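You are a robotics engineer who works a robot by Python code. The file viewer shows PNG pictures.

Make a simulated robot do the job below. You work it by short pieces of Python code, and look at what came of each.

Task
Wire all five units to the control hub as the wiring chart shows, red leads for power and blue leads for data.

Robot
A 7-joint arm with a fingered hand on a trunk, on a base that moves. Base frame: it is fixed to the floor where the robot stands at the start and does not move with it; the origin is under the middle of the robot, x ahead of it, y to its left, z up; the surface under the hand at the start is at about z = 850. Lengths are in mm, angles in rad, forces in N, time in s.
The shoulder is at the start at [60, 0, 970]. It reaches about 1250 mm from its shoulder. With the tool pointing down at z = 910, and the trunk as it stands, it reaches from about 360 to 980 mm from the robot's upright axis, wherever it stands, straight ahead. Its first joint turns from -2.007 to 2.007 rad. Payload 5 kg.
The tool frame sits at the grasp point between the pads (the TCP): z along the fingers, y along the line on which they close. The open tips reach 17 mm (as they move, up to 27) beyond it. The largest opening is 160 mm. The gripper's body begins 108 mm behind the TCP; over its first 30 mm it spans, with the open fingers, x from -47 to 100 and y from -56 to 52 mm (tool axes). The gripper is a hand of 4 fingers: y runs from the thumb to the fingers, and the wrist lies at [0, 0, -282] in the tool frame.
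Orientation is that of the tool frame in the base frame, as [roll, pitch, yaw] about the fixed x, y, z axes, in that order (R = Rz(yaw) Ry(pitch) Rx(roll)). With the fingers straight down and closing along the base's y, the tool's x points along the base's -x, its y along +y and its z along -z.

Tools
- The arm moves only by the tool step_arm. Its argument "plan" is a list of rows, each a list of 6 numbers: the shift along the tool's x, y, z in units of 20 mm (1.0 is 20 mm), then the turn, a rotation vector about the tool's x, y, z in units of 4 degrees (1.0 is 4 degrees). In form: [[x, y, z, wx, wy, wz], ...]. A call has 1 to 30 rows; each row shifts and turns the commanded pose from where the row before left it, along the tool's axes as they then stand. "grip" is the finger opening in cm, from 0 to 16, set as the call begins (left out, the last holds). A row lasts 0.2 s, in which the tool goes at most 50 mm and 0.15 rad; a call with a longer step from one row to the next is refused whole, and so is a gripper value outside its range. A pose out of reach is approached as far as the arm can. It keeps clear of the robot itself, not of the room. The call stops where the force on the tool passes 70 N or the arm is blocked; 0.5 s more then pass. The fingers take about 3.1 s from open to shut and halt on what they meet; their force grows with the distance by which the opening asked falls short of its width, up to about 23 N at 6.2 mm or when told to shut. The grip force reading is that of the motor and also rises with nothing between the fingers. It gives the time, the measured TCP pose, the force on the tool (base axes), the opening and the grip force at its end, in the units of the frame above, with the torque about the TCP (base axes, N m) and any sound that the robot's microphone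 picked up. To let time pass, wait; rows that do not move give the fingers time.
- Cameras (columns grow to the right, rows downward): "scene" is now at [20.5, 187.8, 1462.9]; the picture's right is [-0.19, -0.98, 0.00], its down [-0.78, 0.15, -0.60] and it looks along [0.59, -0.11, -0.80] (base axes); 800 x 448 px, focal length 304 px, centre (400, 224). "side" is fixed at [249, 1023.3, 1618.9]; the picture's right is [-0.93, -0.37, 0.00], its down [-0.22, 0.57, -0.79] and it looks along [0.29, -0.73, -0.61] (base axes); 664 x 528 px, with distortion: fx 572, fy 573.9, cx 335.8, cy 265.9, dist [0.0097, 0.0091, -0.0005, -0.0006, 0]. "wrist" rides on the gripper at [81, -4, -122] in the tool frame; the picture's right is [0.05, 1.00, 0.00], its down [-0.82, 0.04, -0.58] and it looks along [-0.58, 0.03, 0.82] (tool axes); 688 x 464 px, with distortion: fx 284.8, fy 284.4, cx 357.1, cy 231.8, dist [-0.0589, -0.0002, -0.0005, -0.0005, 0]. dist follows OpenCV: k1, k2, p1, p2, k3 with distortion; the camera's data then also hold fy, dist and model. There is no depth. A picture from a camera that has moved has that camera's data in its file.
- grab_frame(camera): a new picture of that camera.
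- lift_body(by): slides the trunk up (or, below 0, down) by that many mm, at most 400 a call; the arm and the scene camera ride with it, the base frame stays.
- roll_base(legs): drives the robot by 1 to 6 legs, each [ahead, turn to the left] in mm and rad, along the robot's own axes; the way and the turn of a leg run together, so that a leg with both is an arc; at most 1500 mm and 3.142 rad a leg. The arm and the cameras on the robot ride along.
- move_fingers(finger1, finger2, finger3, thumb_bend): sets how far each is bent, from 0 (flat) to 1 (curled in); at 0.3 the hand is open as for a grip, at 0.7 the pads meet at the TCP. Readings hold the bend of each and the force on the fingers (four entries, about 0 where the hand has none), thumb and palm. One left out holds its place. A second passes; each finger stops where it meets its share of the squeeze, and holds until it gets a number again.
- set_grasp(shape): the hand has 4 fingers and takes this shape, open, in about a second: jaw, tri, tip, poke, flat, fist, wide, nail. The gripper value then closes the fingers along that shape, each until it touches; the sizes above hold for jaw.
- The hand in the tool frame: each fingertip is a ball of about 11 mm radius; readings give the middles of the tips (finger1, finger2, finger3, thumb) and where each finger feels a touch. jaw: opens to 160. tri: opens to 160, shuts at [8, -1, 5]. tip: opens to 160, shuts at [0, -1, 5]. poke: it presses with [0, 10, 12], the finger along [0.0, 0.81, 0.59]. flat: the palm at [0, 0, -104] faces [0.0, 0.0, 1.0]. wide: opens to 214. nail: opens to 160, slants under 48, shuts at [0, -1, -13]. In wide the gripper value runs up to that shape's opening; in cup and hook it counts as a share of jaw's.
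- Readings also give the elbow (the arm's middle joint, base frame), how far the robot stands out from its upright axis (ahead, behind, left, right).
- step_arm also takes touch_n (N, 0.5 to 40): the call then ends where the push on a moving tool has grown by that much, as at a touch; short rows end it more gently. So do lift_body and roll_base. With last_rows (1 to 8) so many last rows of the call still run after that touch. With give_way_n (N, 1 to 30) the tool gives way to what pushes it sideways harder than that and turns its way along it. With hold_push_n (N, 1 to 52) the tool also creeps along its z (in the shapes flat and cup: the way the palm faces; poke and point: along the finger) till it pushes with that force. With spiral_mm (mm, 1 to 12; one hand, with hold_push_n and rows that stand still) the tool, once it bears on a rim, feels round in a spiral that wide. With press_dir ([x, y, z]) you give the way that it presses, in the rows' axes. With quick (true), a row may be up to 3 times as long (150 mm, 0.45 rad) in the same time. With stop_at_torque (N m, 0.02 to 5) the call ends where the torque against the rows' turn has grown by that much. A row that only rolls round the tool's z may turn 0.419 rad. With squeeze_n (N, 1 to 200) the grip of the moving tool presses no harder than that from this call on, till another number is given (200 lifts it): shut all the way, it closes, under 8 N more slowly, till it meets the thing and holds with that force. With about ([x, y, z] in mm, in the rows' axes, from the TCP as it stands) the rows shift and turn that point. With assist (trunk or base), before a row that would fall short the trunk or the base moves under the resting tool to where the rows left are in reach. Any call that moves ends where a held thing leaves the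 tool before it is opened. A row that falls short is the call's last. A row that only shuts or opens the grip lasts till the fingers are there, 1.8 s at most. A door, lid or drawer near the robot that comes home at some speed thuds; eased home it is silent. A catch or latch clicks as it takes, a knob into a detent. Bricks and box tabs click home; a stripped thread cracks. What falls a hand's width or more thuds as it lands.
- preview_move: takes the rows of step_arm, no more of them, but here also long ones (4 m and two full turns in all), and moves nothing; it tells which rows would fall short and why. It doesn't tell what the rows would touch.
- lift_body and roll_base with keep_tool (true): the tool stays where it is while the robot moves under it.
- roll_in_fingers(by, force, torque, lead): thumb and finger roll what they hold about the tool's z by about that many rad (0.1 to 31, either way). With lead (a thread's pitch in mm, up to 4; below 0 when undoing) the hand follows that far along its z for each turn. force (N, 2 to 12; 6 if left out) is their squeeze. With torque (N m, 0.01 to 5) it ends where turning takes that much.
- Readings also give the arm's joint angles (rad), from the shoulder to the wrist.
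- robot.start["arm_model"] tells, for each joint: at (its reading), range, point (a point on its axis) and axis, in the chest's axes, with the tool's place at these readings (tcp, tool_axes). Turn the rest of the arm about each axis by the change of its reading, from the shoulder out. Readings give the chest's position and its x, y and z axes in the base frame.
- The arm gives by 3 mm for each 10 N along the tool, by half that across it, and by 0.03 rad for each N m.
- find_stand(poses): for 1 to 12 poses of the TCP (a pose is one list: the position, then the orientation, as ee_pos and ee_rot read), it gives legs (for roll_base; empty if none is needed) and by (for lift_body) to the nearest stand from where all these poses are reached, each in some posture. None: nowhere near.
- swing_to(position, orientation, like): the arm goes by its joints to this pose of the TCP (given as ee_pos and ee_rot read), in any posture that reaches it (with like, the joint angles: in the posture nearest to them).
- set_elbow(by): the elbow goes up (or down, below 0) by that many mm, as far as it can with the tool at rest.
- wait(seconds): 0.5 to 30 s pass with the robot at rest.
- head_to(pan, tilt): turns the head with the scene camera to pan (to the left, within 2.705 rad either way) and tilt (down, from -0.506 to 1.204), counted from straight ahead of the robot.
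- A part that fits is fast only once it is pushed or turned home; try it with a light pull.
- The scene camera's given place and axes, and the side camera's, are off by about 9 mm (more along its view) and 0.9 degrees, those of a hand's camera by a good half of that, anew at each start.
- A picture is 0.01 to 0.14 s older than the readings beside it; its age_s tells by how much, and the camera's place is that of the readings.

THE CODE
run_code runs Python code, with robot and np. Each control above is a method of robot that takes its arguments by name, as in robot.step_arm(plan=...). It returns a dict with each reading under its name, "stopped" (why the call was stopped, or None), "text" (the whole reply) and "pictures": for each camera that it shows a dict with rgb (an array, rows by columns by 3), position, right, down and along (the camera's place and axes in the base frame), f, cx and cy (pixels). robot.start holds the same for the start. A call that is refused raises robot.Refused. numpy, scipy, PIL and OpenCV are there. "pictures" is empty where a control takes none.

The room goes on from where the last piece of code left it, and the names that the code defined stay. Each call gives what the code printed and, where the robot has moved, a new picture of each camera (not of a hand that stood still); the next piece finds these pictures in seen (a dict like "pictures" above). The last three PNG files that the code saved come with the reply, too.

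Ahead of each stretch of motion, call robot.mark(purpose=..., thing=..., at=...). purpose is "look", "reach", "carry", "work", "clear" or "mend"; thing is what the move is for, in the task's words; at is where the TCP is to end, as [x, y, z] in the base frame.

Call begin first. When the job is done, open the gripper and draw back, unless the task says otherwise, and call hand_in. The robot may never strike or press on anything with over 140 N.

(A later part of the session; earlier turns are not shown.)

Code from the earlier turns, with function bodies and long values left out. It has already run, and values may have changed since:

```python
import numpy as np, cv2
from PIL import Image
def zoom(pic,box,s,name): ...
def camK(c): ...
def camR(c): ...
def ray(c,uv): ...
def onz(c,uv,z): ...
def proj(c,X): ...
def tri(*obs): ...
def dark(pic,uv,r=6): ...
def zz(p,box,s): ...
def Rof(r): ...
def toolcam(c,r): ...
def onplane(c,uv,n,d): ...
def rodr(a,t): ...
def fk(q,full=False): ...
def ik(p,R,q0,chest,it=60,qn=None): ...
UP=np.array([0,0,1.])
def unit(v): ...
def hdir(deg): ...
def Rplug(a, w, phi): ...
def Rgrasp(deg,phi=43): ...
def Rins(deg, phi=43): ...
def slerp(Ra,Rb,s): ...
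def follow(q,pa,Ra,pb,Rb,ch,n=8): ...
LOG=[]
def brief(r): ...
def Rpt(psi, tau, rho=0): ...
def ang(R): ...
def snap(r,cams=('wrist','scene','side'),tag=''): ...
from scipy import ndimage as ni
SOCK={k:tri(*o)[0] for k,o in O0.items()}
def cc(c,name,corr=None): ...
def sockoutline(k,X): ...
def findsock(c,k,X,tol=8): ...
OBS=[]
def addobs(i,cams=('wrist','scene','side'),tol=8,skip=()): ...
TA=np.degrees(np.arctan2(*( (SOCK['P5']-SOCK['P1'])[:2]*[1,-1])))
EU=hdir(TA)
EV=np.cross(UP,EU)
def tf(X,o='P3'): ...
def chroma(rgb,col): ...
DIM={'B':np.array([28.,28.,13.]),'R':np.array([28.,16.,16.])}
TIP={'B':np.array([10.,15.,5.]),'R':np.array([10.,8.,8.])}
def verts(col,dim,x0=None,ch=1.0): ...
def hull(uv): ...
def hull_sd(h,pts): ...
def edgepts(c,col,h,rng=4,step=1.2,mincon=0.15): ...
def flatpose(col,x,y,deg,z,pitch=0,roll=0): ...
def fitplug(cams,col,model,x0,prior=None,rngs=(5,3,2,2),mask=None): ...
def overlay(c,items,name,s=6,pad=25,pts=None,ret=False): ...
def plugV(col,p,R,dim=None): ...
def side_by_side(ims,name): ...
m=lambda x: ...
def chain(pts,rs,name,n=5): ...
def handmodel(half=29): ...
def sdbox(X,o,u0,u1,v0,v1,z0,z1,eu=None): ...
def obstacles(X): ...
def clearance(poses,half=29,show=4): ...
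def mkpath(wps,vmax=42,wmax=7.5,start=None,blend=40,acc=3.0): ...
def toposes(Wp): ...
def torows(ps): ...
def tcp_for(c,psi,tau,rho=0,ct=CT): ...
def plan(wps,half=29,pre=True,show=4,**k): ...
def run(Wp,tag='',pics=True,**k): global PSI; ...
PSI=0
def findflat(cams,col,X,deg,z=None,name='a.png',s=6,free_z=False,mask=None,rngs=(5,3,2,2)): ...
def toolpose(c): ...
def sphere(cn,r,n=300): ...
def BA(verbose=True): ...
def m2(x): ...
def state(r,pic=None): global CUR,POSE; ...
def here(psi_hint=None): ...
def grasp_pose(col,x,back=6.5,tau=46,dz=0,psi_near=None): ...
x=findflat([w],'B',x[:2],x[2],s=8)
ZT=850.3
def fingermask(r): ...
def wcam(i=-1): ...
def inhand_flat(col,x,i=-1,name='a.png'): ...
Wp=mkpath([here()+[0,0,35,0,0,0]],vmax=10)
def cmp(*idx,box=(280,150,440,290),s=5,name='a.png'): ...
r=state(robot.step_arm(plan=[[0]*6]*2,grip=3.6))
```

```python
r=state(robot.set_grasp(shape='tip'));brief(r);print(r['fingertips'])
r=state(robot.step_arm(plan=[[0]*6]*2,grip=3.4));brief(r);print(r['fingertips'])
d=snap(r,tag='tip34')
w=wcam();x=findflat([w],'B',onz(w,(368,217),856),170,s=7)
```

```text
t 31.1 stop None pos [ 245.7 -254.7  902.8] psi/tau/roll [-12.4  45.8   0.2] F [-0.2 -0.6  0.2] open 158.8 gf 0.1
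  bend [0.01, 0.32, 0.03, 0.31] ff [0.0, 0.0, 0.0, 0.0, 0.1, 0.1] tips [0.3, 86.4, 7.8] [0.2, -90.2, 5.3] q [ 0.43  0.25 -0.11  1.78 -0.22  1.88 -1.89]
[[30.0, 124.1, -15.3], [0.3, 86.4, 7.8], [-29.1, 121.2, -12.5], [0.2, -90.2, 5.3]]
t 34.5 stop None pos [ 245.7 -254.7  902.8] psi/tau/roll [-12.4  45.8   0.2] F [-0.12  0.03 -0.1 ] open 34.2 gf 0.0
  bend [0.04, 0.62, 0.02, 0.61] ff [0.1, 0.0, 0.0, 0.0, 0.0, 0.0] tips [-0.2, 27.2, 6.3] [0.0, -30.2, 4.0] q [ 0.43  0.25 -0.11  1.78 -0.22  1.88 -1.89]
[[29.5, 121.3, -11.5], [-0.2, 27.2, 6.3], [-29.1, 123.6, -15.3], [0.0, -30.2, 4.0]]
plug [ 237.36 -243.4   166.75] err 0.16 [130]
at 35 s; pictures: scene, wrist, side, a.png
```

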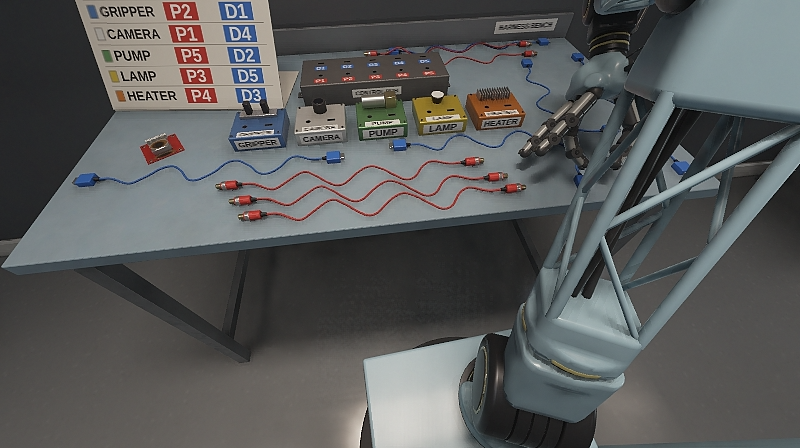

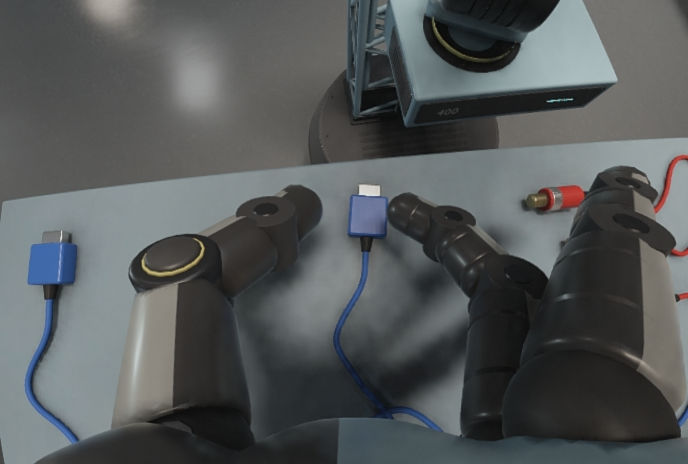

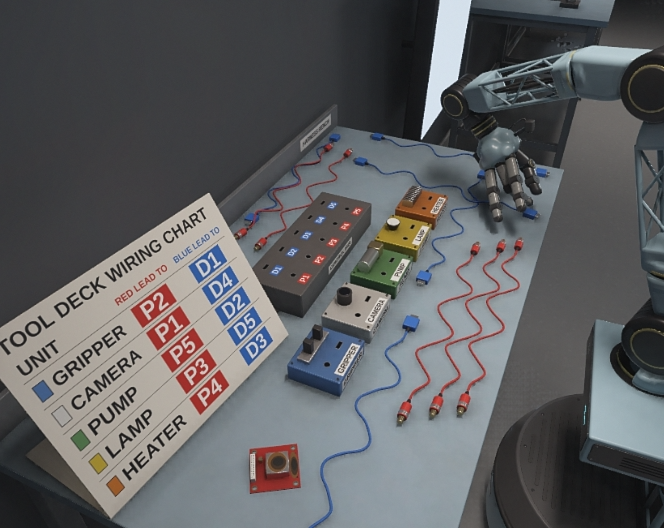

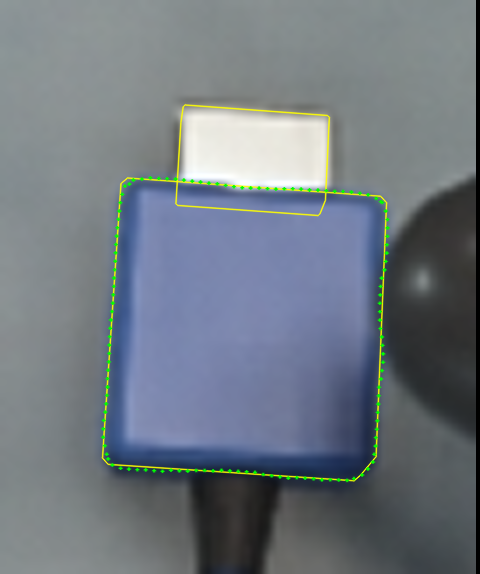

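```python
def handmodel(half=29,curl=False):
    g=half-28
    H=chain([(0,-half-1,4),(0,-48-g*.8,-16),(0,-66-g*.4,-48),(0,-45,-105)],[13,14,15,16],'thumb')
    H+=chain([(0,half-1,6),(0,44+g*.8,-15),(0,57+g*.5,-52),(0,36,-104)],[11,12,13,14],'f2')
    H+=[('nail',np.array([s*8,-half-4,18.2]),0) for s in(-1,1)]
    H+=chain([(30,123,-13),(30,106,-35),(30,77,-62),(30,36,-104)],[11,12,13,14],'f1')
    if CURL: H+=chain([(-30,-25,-53),(-30,-5,-35),(-30,36,-45),(-30,36,-104)],[11,12,13,14],'f3')
    else: H+=chain([(-30,123,-13),(-30,106,-35),(-30,77,-62),(-30,36,-104)],[11,12,13,14],'f3')
    H+=[('body',np.array([x,y,z]),12) for x in(-38,0,38) for y in(-44,0,42) for z in(-118,-155)]
    H+=[('cam',np.array([x,y,z]),6) for x in(70,94) for y in(-20,12) for z in(-114,-140)]
    H+=chain([(0,0,-170),(0,0,-230),(0,0,-282)],[42,45,60],'wrist')
    return [h[0] for h in H],np.array([h[1] for h in H],float),np.array([h[2] for h in H],float)
CURL=False;CT=np.array([0,-0.6,6.0])
def grasp_pose(col,x,back=6.0,tau=44,rho=1.5,dz=0,psi_near=None):
    # tau>0: camera up (plug points to the camera side); tau<0: camera low
    c=np.r_[x[:2],0]-back*hdir(x[2]);psi=(x[2]-180-2.0) if tau>0 else x[2]+2.0
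    h=PSI if psi_near is None else psi_near
    psi+=360*np.round((h-psi)/360);G=tcp_for(c,psi,tau,rho)
    R=Rpt(*G[3:]);G[2]=ZT+dz-min((R@np.array([s*8,-32.5,18.2]))[2] for s in(-1,1));return G
G=grasp_pose('B',x);print(G)
Wp=plan([G+[0,0,17,0,0,0],G+[0,0,3,0,0,0]],vmax=14,wmax=3,blend=8,pre=False)
r=run(Wp,pics=False)
h=here();Wp=np.array([h,(h+G)/2]+[G+[0,0,-k,0,0,0] for k in np.arange(0,4,1.)])
r=run(Wp,pics=False,touch_n=2.5);print(r['touch'] if 'touch' in r else None,r['fingertips']);print(here(),G)
d=snap(r,tag='down');cmp(-1)
```

```text
[ 246.79 -244.82  869.79  -15.25   44.      1.5 ]
clear: table/nail 3.0@5, table/f3 3.2@5, table/thumb 5.8@5, table/f2 7.9@5
t 36.0 stop None pos [ 245.  -243.4  872.4] psi/tau/roll [-15.4  44.2   1.5] F [-0.3  0.2  0.9] open 34.1 gf 0.0
  bend [0.08, 0.62, 0.02, 0.61] ff [0.0, 0.1, 0.0, 0.0, 0.1, 0.0] tips [-0.2, 27.2, 6.3] [0.0, -30.2, 4.0] q [ 0.43  0.26 -0.12  1.83 -0.16  1.81 -1.85]
  miss [ 0.08  0.85  0.34 -0.3   0.32 -0.08]
t 37.3 stop stopped in row 4: the force on the tool changed by as much as was asked; the commanded pose now lies on the row's line, as far along as the tool got pos [ 247.9 -246.6  870. ] psi/tau/roll [-15.5  43.8   1.5] F [0.4 0.2 1.1] open 34.0 gf 0.2
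  bend [0.01, 0.62, 0.02, 0.61] ff [0.0, 0.1, 0.0, 0.0, 0.9, 0.0] tips [-0.2, 27.2, 6.3] [0.0, -30.2, 4.0] q [ 0.44  0.26 -0.12  1.83 -0.16  1.8  -1.85]
  miss [ 0.28 -3.81  2.44 -0.2  -0.31 -0.08]
[None, None, None, [-7.2, -32.7, 19.0]] [[29.6, 125.5, -15.0], [-0.2, 27.2, 6.3], [-29.1, 123.6, -15.3], [0.0, -30.2, 4.0]]
[ 247.07 -248.63  869.23  -15.46   43.69    1.42] [ 246.79 -244.82  869.79  -15.25   44.      1.5 ]
at 37 s; pictures: scene, wrist, side, a.png
```

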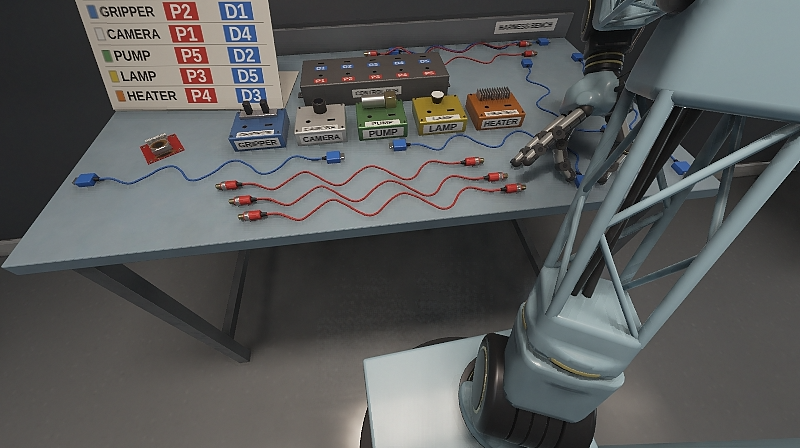

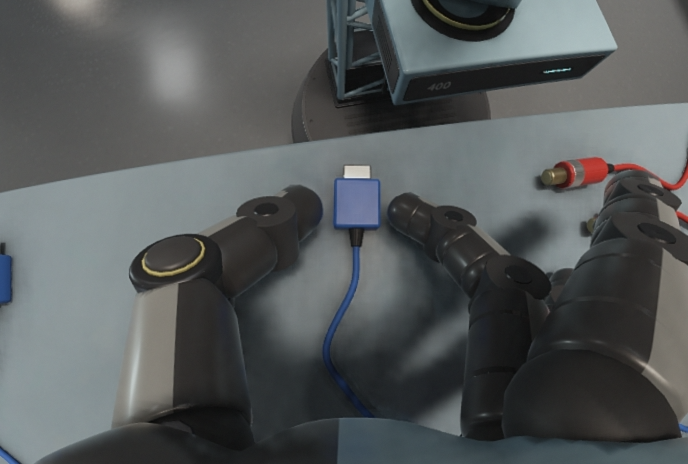

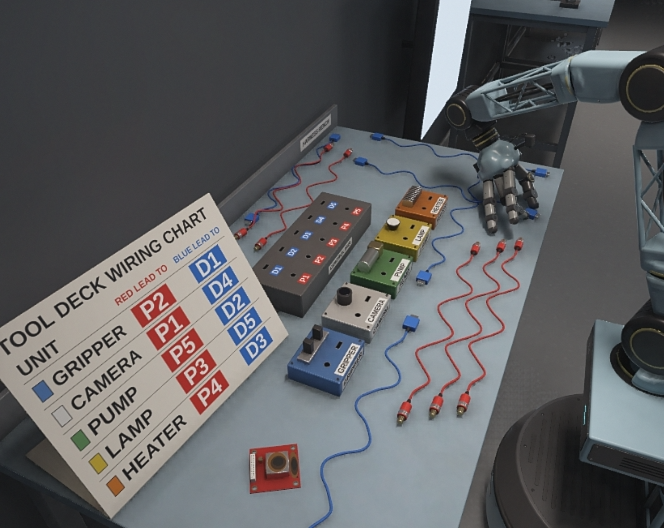

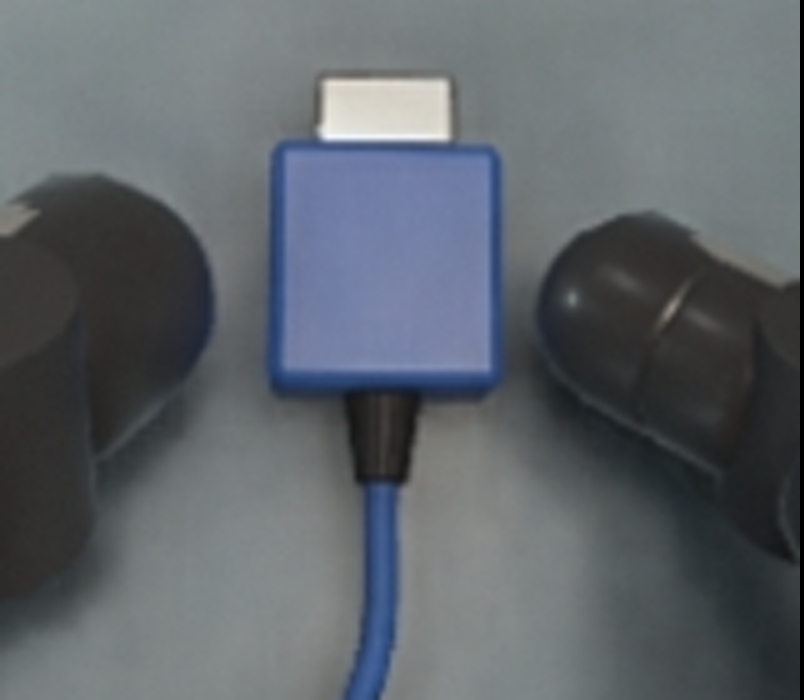

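```python
r=state(robot.step_arm(plan=[[0]*6]*1,grip=0,squeeze_n=14));brief(r);print(r.get('touch'))
d=snap(r,cams=('wrist',),tag='pinched')
HELD=inhand_flat('B',[237,-245,167],name=None)
robot.mark(purpose='carry',thing='blue lead',at=[470,-46,915])
if r['grasp_force']>3:
    r=run(mkpath([here()+[0,0,25,0,0,0]],vmax=8),tag='lifted');print(r.get('touch'))
cmp(-2,-1)
```

```text
t 38.5 stop None pos [ 247.9 -246.4  869.9] psi/tau/roll [-15.4  43.7   1.6] F [ 0.23 -0.51  0.38] open 22.3 gf 7.0
  bend [0.06, 0.66, 0.06, 0.64] ff [0.0, 8.0, 0.8, 0.0, 8.0, 0.0] tips [-0.3, 20.4, 6.3] [0.2, -23.7, 3.8] q [ 0.44  0.26 -0.12  1.83 -0.16  1.8  -1.85]
[None, [-2.4, 12.0, 7.0], [-37.2, 119.8, -4.3], [-1.5, -14.4, 5.5]]
plug [ 238.   -247.49  166.65] err 0.13 [99]
in hand [-2.36 -1.83 15.44] axis [ 0.72 -0.04  0.69] w [-0.01 -1.   -0.04]
t 40.0 stop None pos [ 245.9 -245.8  894.7] psi/tau/roll [-15.5  43.6   1.6] F [ 0.5  0.1 -0.1] open 22.5 gf 6.5
  bend [0.24, 0.65, 0.25, 0.64] ff [0.0, 5.1, 0.1, 0.0, 5.0, 0.0] tips [-0.3, 20.4, 6.3] [0.2, -23.7, 3.8] q [ 0.44  0.24 -0.12  1.8  -0.16  1.85 -1.86]
  miss [-1.22  2.02  1.68  0.07 -0.09  0.13]
[None, [-2.0, 12.6, 7.3], None, [-2.3, -13.7, 6.5]]
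at 40 s; pictures: scene, wrist, side, a.png
```

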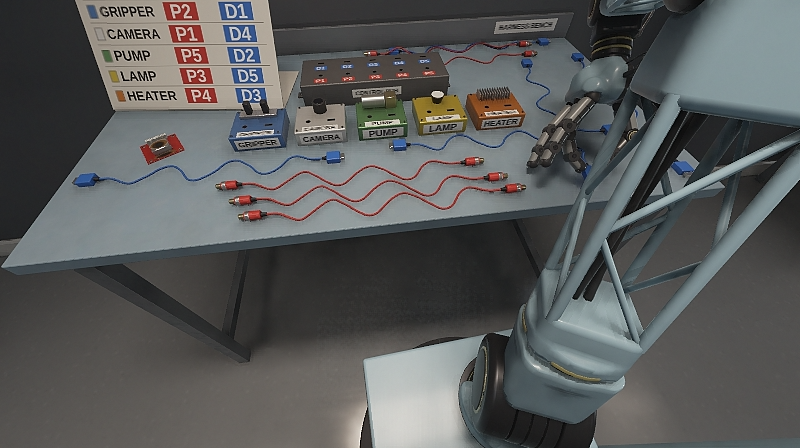

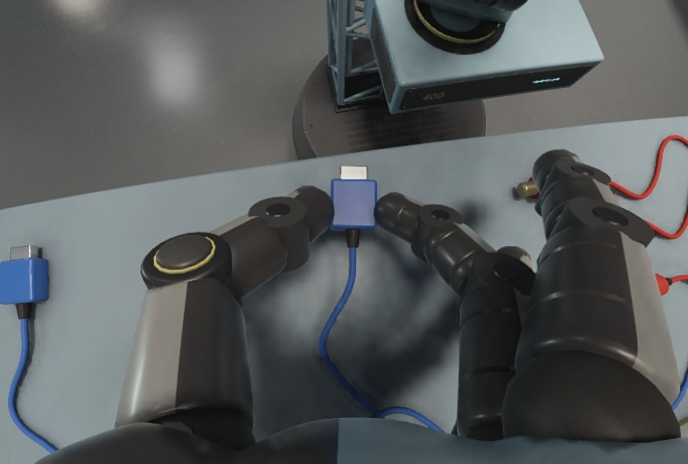

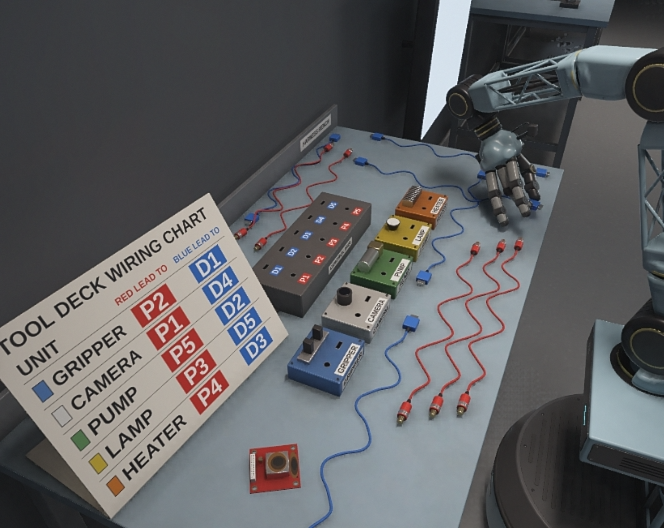

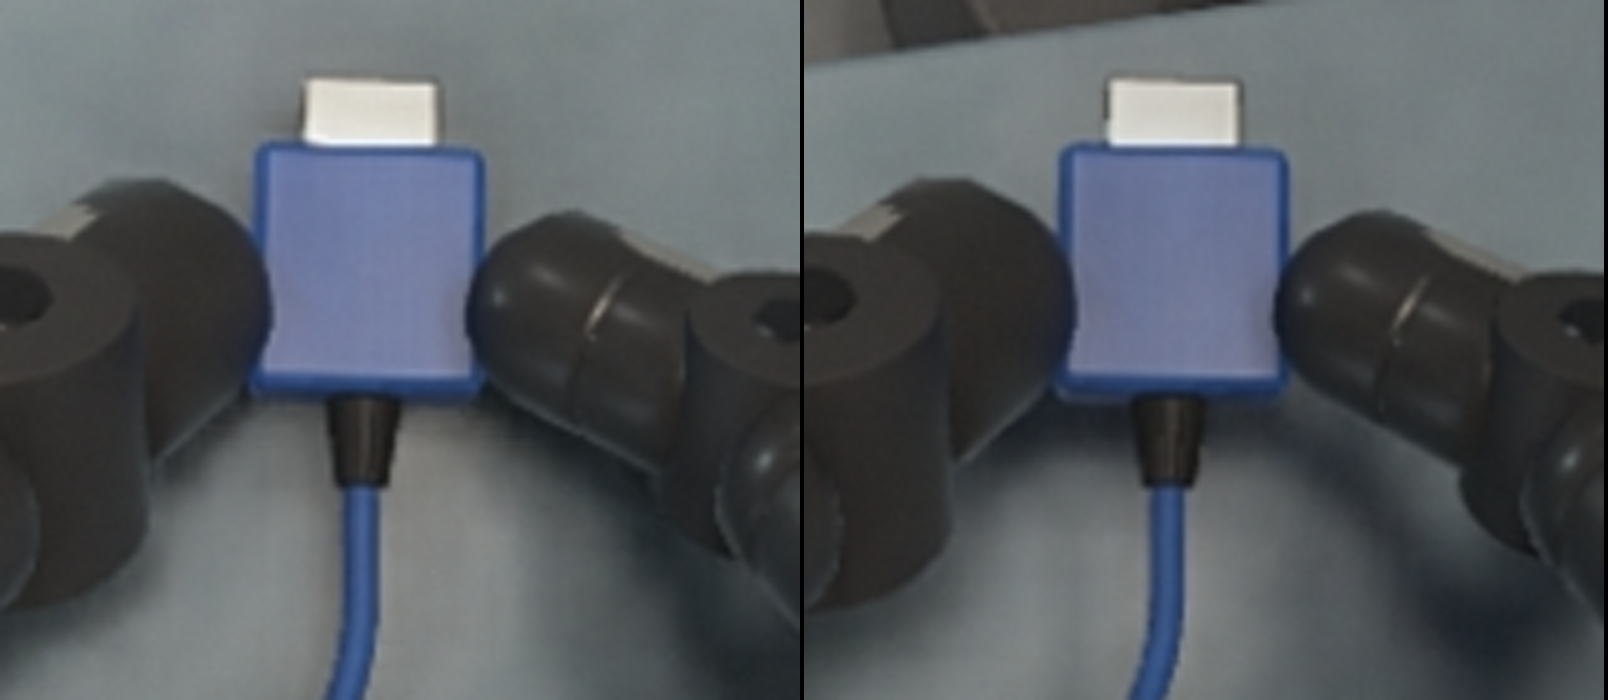

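```python
r=state(robot.move_fingers(finger1=0,finger3=0));print(r['text'])
d=snap(r,cams=('wrist',),tag='spares');cmp(-2,-1)
```

```text
time_s: 41.0
ee_pos: [245.9, -245.7, 894.4]
ee_rot: [3.102, -0.763, 2.897]
force: [0.4, 0.4, 0.5]
mean force: [0.01, 0.03, -0.22]
ft_torque: [0.01, -0.04, -0.02]
opening: 129.2
grasp_force: 4.9
shape: fingers
bend: [0.08, 0.65, 0.1, 0.64]
finger forces: [0.0, 5.0, 0.1, 0.1, 5.1, 0.1]
fingertips: [[30.9, 116.3, -8.9], [-0.3, 20.4, 6.3], [-30.3, 115.3, -8.8], [0.2, -23.7, 3.8]]
touch: [-, [-1.5, 12.2, 7.5], -, [-2.1, -13.9, 6.3]]
joint angles: [0.436, 0.236, -0.117, 1.799, -0.161, 1.848, -1.861]
elbow: [64.7, -70.5, 1265.7]
trunk travel left (down, up): [-145.0, 845.0]
robot x, y, heading: [-132.7, 1.2, -0.004]
stands out: [634.0, 310.0, 350.0, 360.0]
chest position: [-133.6, -0.0, 789.1]
chest axes: [[1.0, -0.0051, -0.0001], [0.0051, 1.0, 0.0], [0.0001, 0.0, 1.0]]
head pan, tilt: [-0.19, 0.925]
at 41 s; pictures: scene, wrist, side, a.png
```

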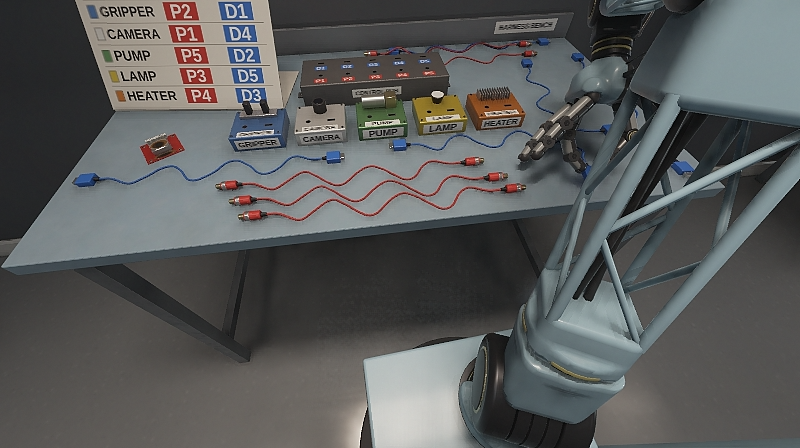

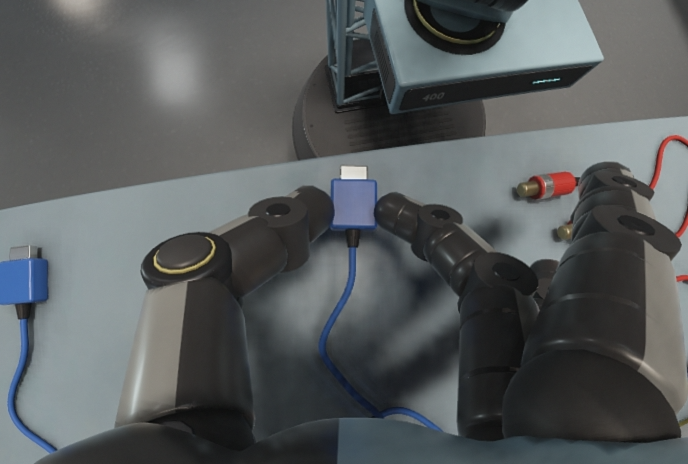

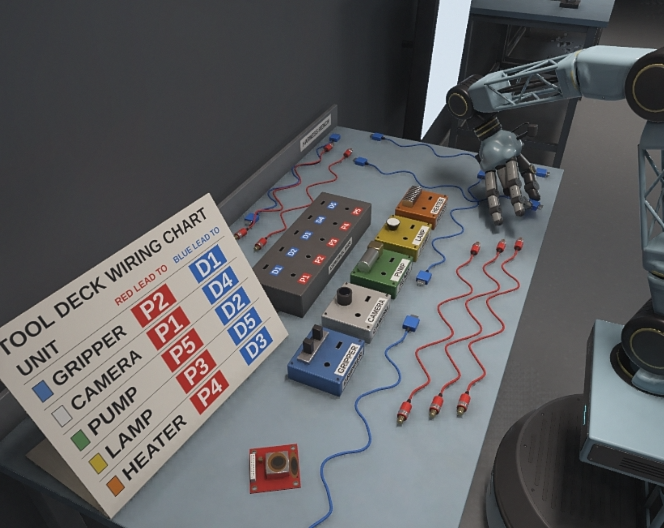

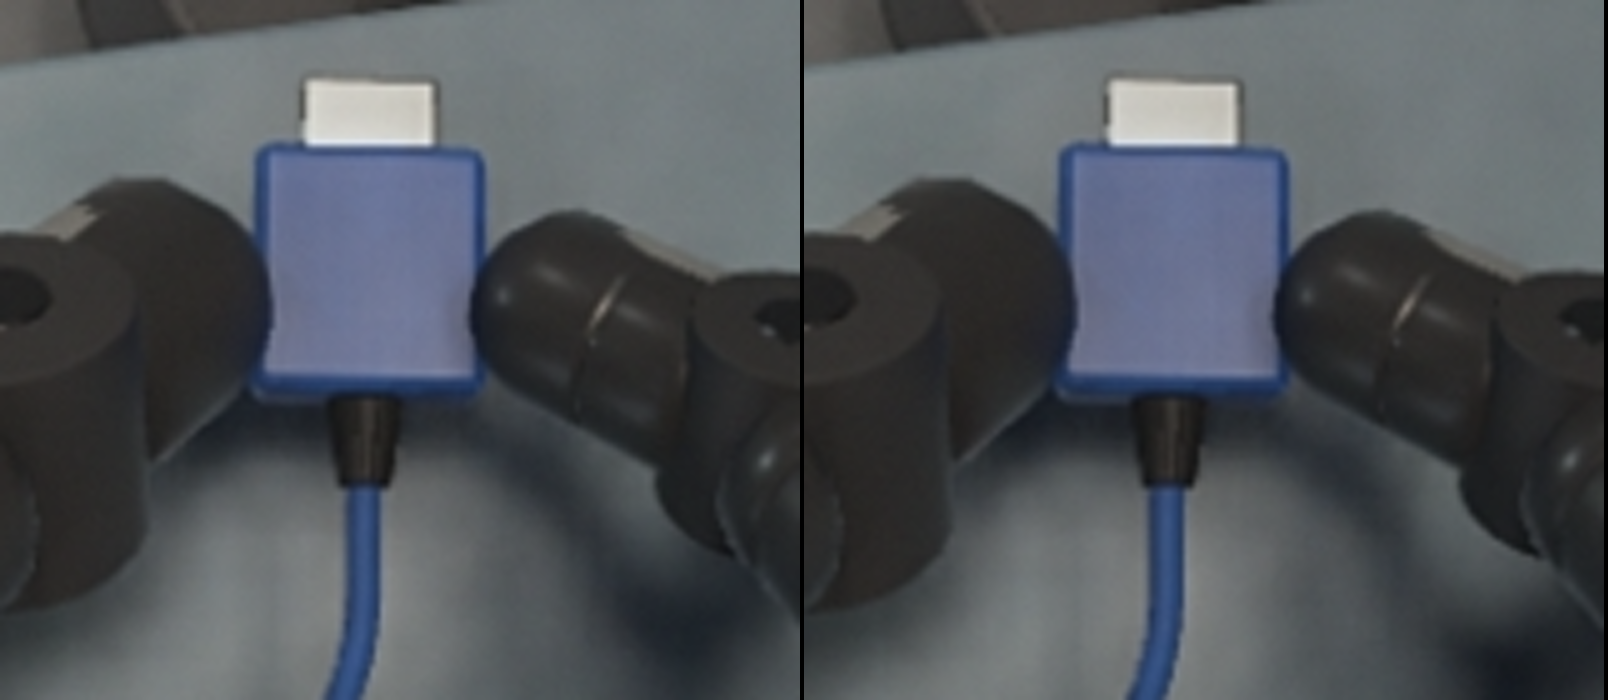

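```python
def ins_pose(k,H,col,h,psi=None,cfg=1,off=(0,0)):
    # tool pose with the plug's tip h above socket k; psi: heading of the fingers
    psi=TA if psi is None else psi
    a=H[1][:,0];w=H[1][:,1]*np.sign(H[1][1,1])
    Hm=np.array([a,w,np.cross(a,w)]).T
    W=np.cross(UP,hdir(psi))*np.sign(a[0]);Wm=np.array([-UP,W,np.cross(-UP,W)]).T
    R=Wm@Hm.T;tip=H[0]+a*(DIM[col][0]/2+TIP[col][0])
    p=SOCK[k]+h*UP+off[0]*EU+off[1]*EV-R@tip;an=ang(R);an[0]+=360*np.round((PSI-an[0])/360)
    return np.r_[p,an]
I=ins_pose('lD',HELD,'B',0);print(I)
clearance(toposes([ins_pose('lD',HELD,'B',-9)]),24)
h=here();I1=ins_pose('lD',HELD,'B',22)
Wp=plan([[h[0]+25,h[1]+15,965,h[3],25,0],np.r_[I1[:2]+[-25,-20],985,I1[3],-35,0],I1+[0,0,15,0,0,0],I1],24,vmax=32,wmax=6.5,blend=50)
r=run(Wp,tag='hover lD')
```

```text
[468.97 -43.73 916.4   -1.68 -46.37   2.11]
clear: unit l/nail 2.8@0, unit p/f1 5.0@0, unit l/thumb 5.5@0, unit l/f2 7.9@0
clear: table/nail 25.7@0, table/f3 26.3@0, unit l/nail 27.0@17, unit l/thumb 27.5@17
17 rows; would fall short: row 11, 12, 13, 14, 15, 16, 17 (row 11: the arm would meet the robot's body; short by 16.0 mm and 0.07 rad; another posture of the arm reaches the last pose; with assist the robot looks for a place from which the rows are in reach)
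fingertips at the last pose, as now bent (base frame): [[446.0, 75.0, 927.0], [474.0, -23.0, 935.0], [487.0, 70.0, 970.0], [471.0, -67.0, 935.0]]
t 43.7 stop None pos [ 379.7 -123.6  979.4] psi/tau/roll [ -6.6 -12.9   0.3] F [-0.4 -0.3  0.6] open 131.5 gf 5.1
  bend [0.06, 0.65, 0.07, 0.64] ff [0.0, 4.9, 0.0, 0.1, 5.0, 0.1] tips [-0.3, 20.4, 6.3] [0.2, -22.6, 3.2] q [ 0.29 -0.19  0.01  1.93  0.05  1.18 -1.76]
  miss [-87.88 -79.1   42.01  -5.    33.36  -1.83]
at 44 s; pictures: scene, wrist, side
```

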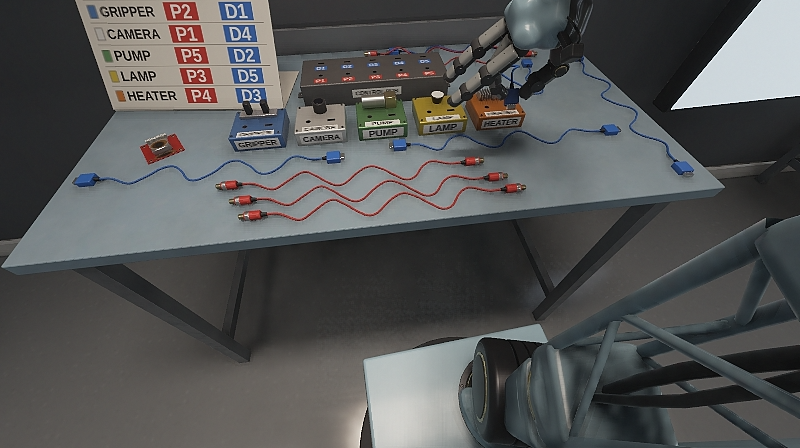

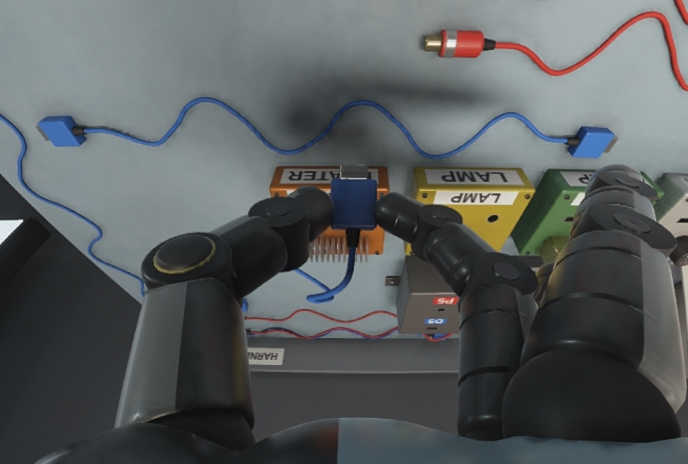

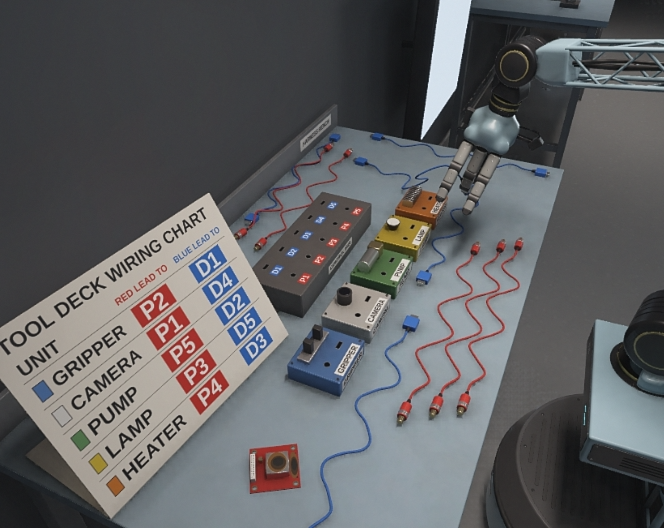

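```python
OKP=True
def plan(wps,half=29,pre=True,show=4,**k):
    global OKP
    Wp=mkpath(wps,**k);ps=toposes(Wp);clearance(ps,half,show);rows=torows(ps);OKP=True
    if pre:
        if len(rows)>30: rows=torows(ps[::2] if len(ps)%2 else ps[::2]+ps[-1:])
        t=robot.preview_move(plan=rows)['text'].split('\n')[0];print(len(Wp)-1,'rows;',t[:400]);OKP='every row is in reach' in t
    return Wp
_run=run
def run(Wp,**k):
    if not OKP: raise RuntimeError('preview not clean')
    return _run(Wp,**k)
PSI=-6.6
r=state(robot.roll_base(legs=[[-65,0]],keep_tool=True));brief(r);print(r['chest position'])
I1=ins_pose('lD',HELD,'B',22)
Wp=plan([np.r_[I1[:2]+[-15,-12],970,I1[3],-40,1],I1+[0,0,12,0,0,0],I1],24,vmax=28,wmax=6,blend=30)
r=run(Wp,tag='hover lD')
```

```text
t 45.7 stop None pos [ 380.  -122.6  978.8] psi/tau/roll [ -6.7 -12.8   0.3] F [ 0.1 -0.1 -0.3] open 131.5 gf 5.4
  bend [0.06, 0.65, 0.07, 0.64] ff [0.0, 4.8, 0.1, 0.0, 4.8, 0.0] tips [-0.3, 20.4, 6.3] [0.2, -22.6, 3.2] q [ 0.27 -0.07  0.02  1.81  0.04  1.18 -1.72]
[-197.3, -0.2, 789.5]
clear: unit l/nail 27.0@9, unit l/thumb 27.5@9, unit l/f2 28.5@9, unit p/f1 34.7@9
9 rows; every row is in reach
t 48.0 stop None pos [467.5 -42.9 937.6] psi/tau/roll [ -1.6 -46.3   2. ] F [-0.3  0.   0.2] open 131.5 gf 4.9
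  bend [0.06, 0.65, 0.07, 0.64] ff [0.1, 4.6, 0.0, 0.0, 4.8, 0.0] tips [-0.3, 20.4, 6.3] [0.2, -22.6, 3.2] q [ 0.14 -0.15  0.03  2.16  0.27  0.34 -1.86]
  miss [-1.89  0.4   0.63  0.02  0.06 -0.2 ]
at 48 s; pictures: scene, wrist, side
```

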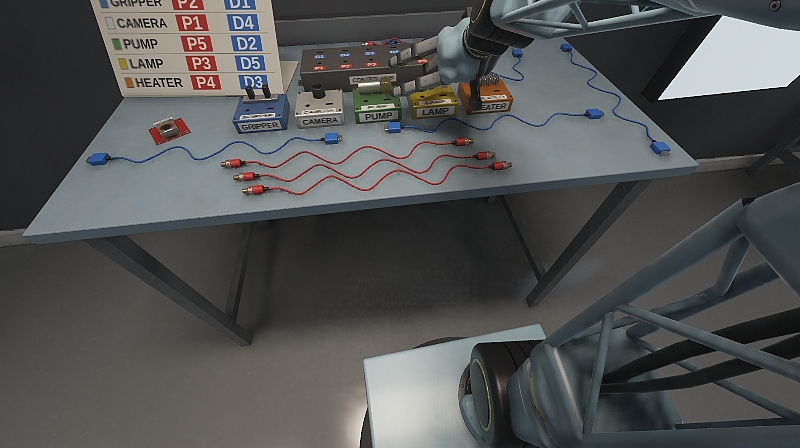

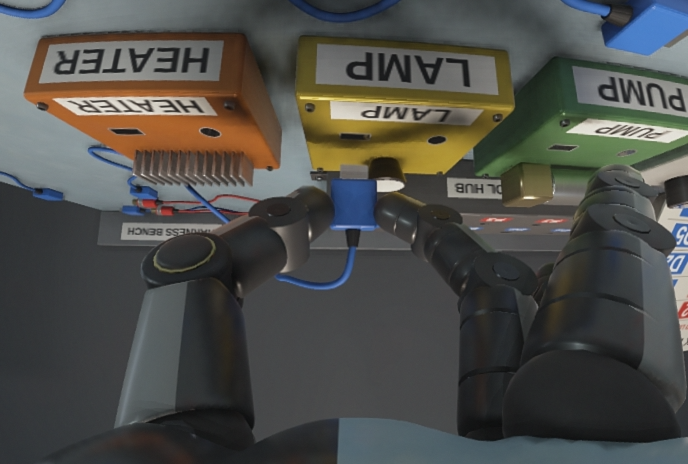

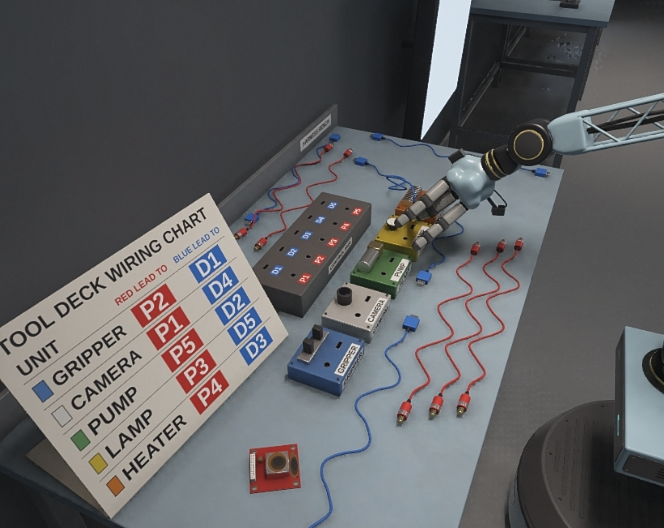

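```python
print(CUR['fingertips'])
i=len(LOG)-1;w=wcam()
def draw(c,polys,box,s,name=None,pts=()):
    x0,y0,x1,y1=box;im=cv2.resize(c['rgb'][y0:y1,x0:x1],None,fx=s,fy=s,interpolation=cv2.INTER_CUBIC)
    im=(255*(im/255.)**.75).astype(np.uint8)
    f=lambda u:np.round(((np.array(u).reshape(-1,2)-[x0,y0]+.5)*s-.5)*16).astype(np.int32)
    for h,col in polys: cv2.polylines(im,[f(h)],True,col,1,cv2.LINE_AA,4)
    for p in pts: cv2.circle(im,tuple(f(p)[0].tolist()),24,(255,0,0),-1,cv2.LINE_AA,4)
    if name: Image.fromarray(im).save(name)
    return im
def heldV(col,H,c):
    p,R=toolpose(c['raw']);return plugV(col,p+R@H[0],R@H[1])
polys=[(hull(proj(w,V)),(255,255,0)) for V in heldV('B',HELD,w)]+[(proj(w,sockoutline(k,SOCK[k])),(0,255,0)) for k in SOCK if k[0] in'lhp']
draw(w,polys,(290,100,470,250),8,'a.png');draw(w,polys,(0,80,688,200),3,'b.png')
cmp(-4,-2,-1,name='c.png',box=(300,150,410,260))
```

```text
[[29.5, 118.9, -9.9], [-0.3, 20.4, 6.3], [-30.4, 117.7, -9.8], [0.2, -22.6, 3.2]]
at 48 s; pictures: a.png, c.png
```

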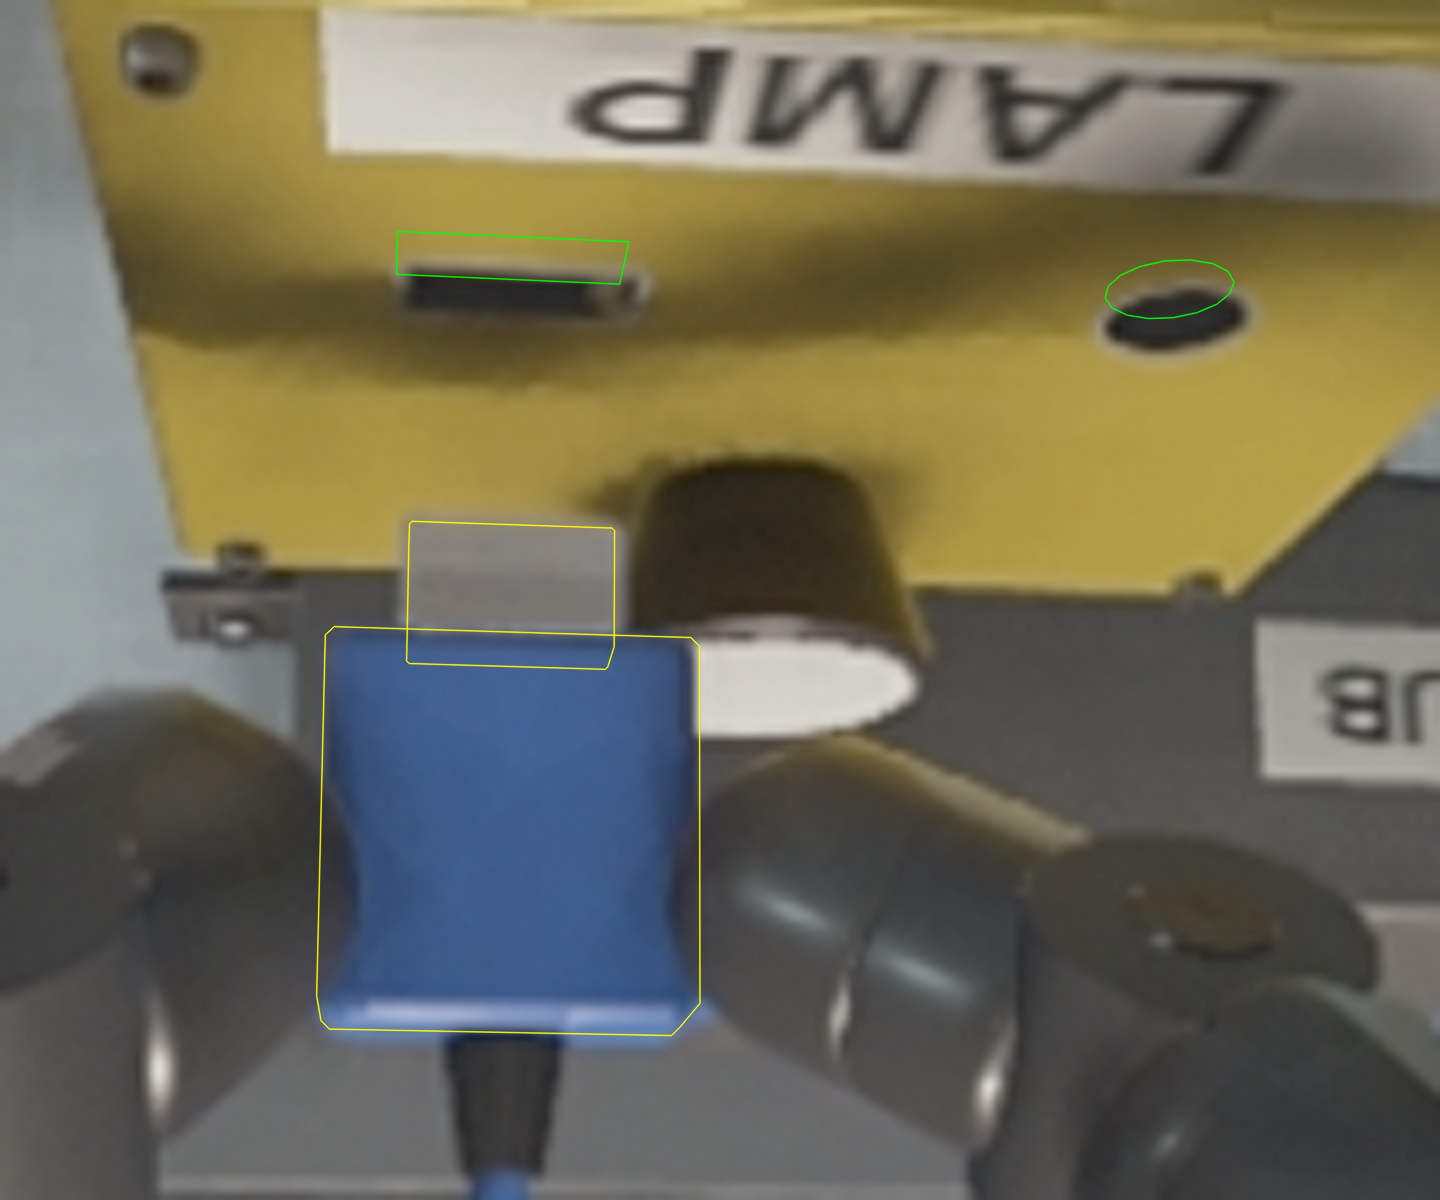

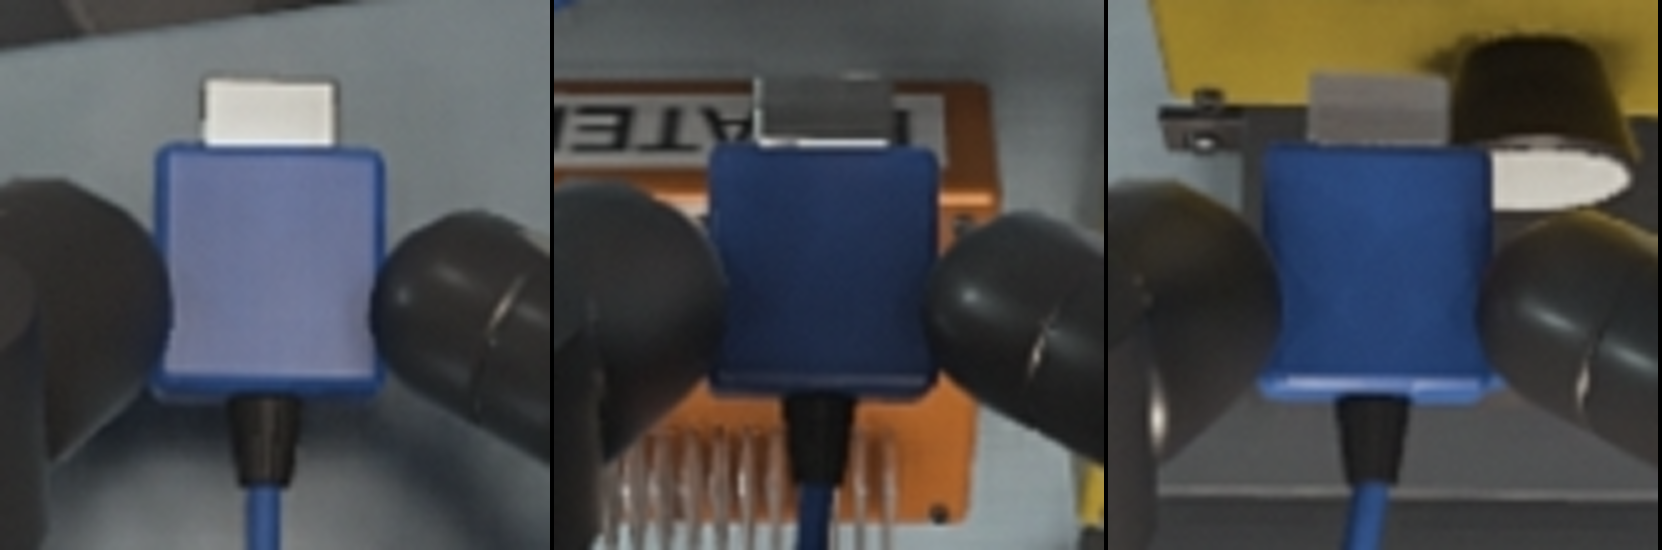

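```python
def sockoutline(k,X,g=0):
    u=EU;v=EV
    if 'P' in k: return np.array([X+(5.2+g)*(np.cos(t)*u+np.sin(t)*v) for t in np.linspace(0,2*np.pi,25)[:-1]])
    return np.array([X+a*(3.3+g)*u+b*(8.5+g)*v for a,b in[(1,1),(1,-1),(-1,-1),(-1,1)]])
def findsock(c,k,X,tol=8):
    Xc=(X-c['position'])@camR(c)
    if Xc[2]<40 or np.hypot(Xc[0],Xc[1])/Xc[2]>1.6: return None
    uv=proj(c,X);h=hull(proj(c,sockoutline(k,X)));h2=hull(proj(c,sockoutline(k,X,.7)))
    if cv2.contourArea(h.astype(np.float32))<6: return None
    H,W=c['rgb'].shape[:2];lo=np.floor(h.min(0)-3).astype(int);hi=np.ceil(h.max(0)+3).astype(int)
    if (lo-2<0).any() or hi[0]+2>=W or hi[1]+2>=H: return None
    g=c.setdefault('_g',c['rgb'].astype(float).max(2))
    yy,xx=np.mgrid[lo[1]:hi[1]+1,lo[0]:hi[0]+1];Q=np.c_[xx.ravel(),yy.ravel()].astype(float);sd=hull_sd(h,Q);keep=sd<3;Q=Q[keep];sd=sd[keep]
    m=1/(1+np.exp(sd/.35));m2=1/(1+np.exp(hull_sd(h2,Q)/.35));q=(Q-uv)/10
    A=np.c_[np.ones(len(Q)),q*(1-m[:,None]),m,m2-m];Ai=np.linalg.pinv(A)
    def ev(d,robust=False):
        v=ni.map_coordinates(g,[Q[:,1]+d[1],Q[:,0]+d[0]],order=1,mode='nearest');co=Ai@v;e=v-A@co
        return co,e,v
    best=None
    for dx in np.arange(-tol,tol+.1,1):
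        for dy in np.arange(-tol,tol+.1,1):
            co,e,v=ev((dx,dy))
            if co[3]<-12:
                s=np.sqrt((e**2).mean())/-co[3]
                if best is None or s<best[0]: best=(s,np.array([dx,dy]))
    if best is None: return None
    from scipy.optimize import minimize
    f=lambda d:(lambda co,e,v:np.sqrt((e**2).mean())/max(-co[3],1))(*ev(d))
    s=minimize(f,best[1],method='Nelder-Mead',options={'xatol':.02,'fatol':1e-4,'initial_simplex':best[1]+np.array([[0,0],[.5,0],[0,.5]])})
    if s.fun>0.26: return None
    return uv+s.x,s.fun
def showobs(i,name='a.png',s=2):
    i=i%len(LOG);w=wcam(i);draw(w,[],(0,0,688,300),s,name,[o[3] for o in OBS if o[0]==i and o[1]=='wrist'])
n=len(LOG)
addobs(n-1,('wrist',),tol=6);addobs(n-2,('wrist',),tol=6);addobs(n-1,('scene',),tol=3)
showobs(-1);showobs(-2,'b.png')
```

```text
17 wrist D1:0.18 D3:0.24 D5:0.26 P2:0.26 pP:0.20 pD:0.08 lP:0.05 lD:0.16 hP:0.05 hD:0.07
16 wrist D5:0.09 P5:0.07 lP:0.04
17 scene D1:0.25 D2:0.17 D4:0.14 P1:0.12 gP:0.08 gD:0.06 cP:0.05 cD:0.04 pP:0.05 pD:0.09 lP:0.09 lD:0.14 hD:0.07
at 48 s; pictures: a.png, b.png
```

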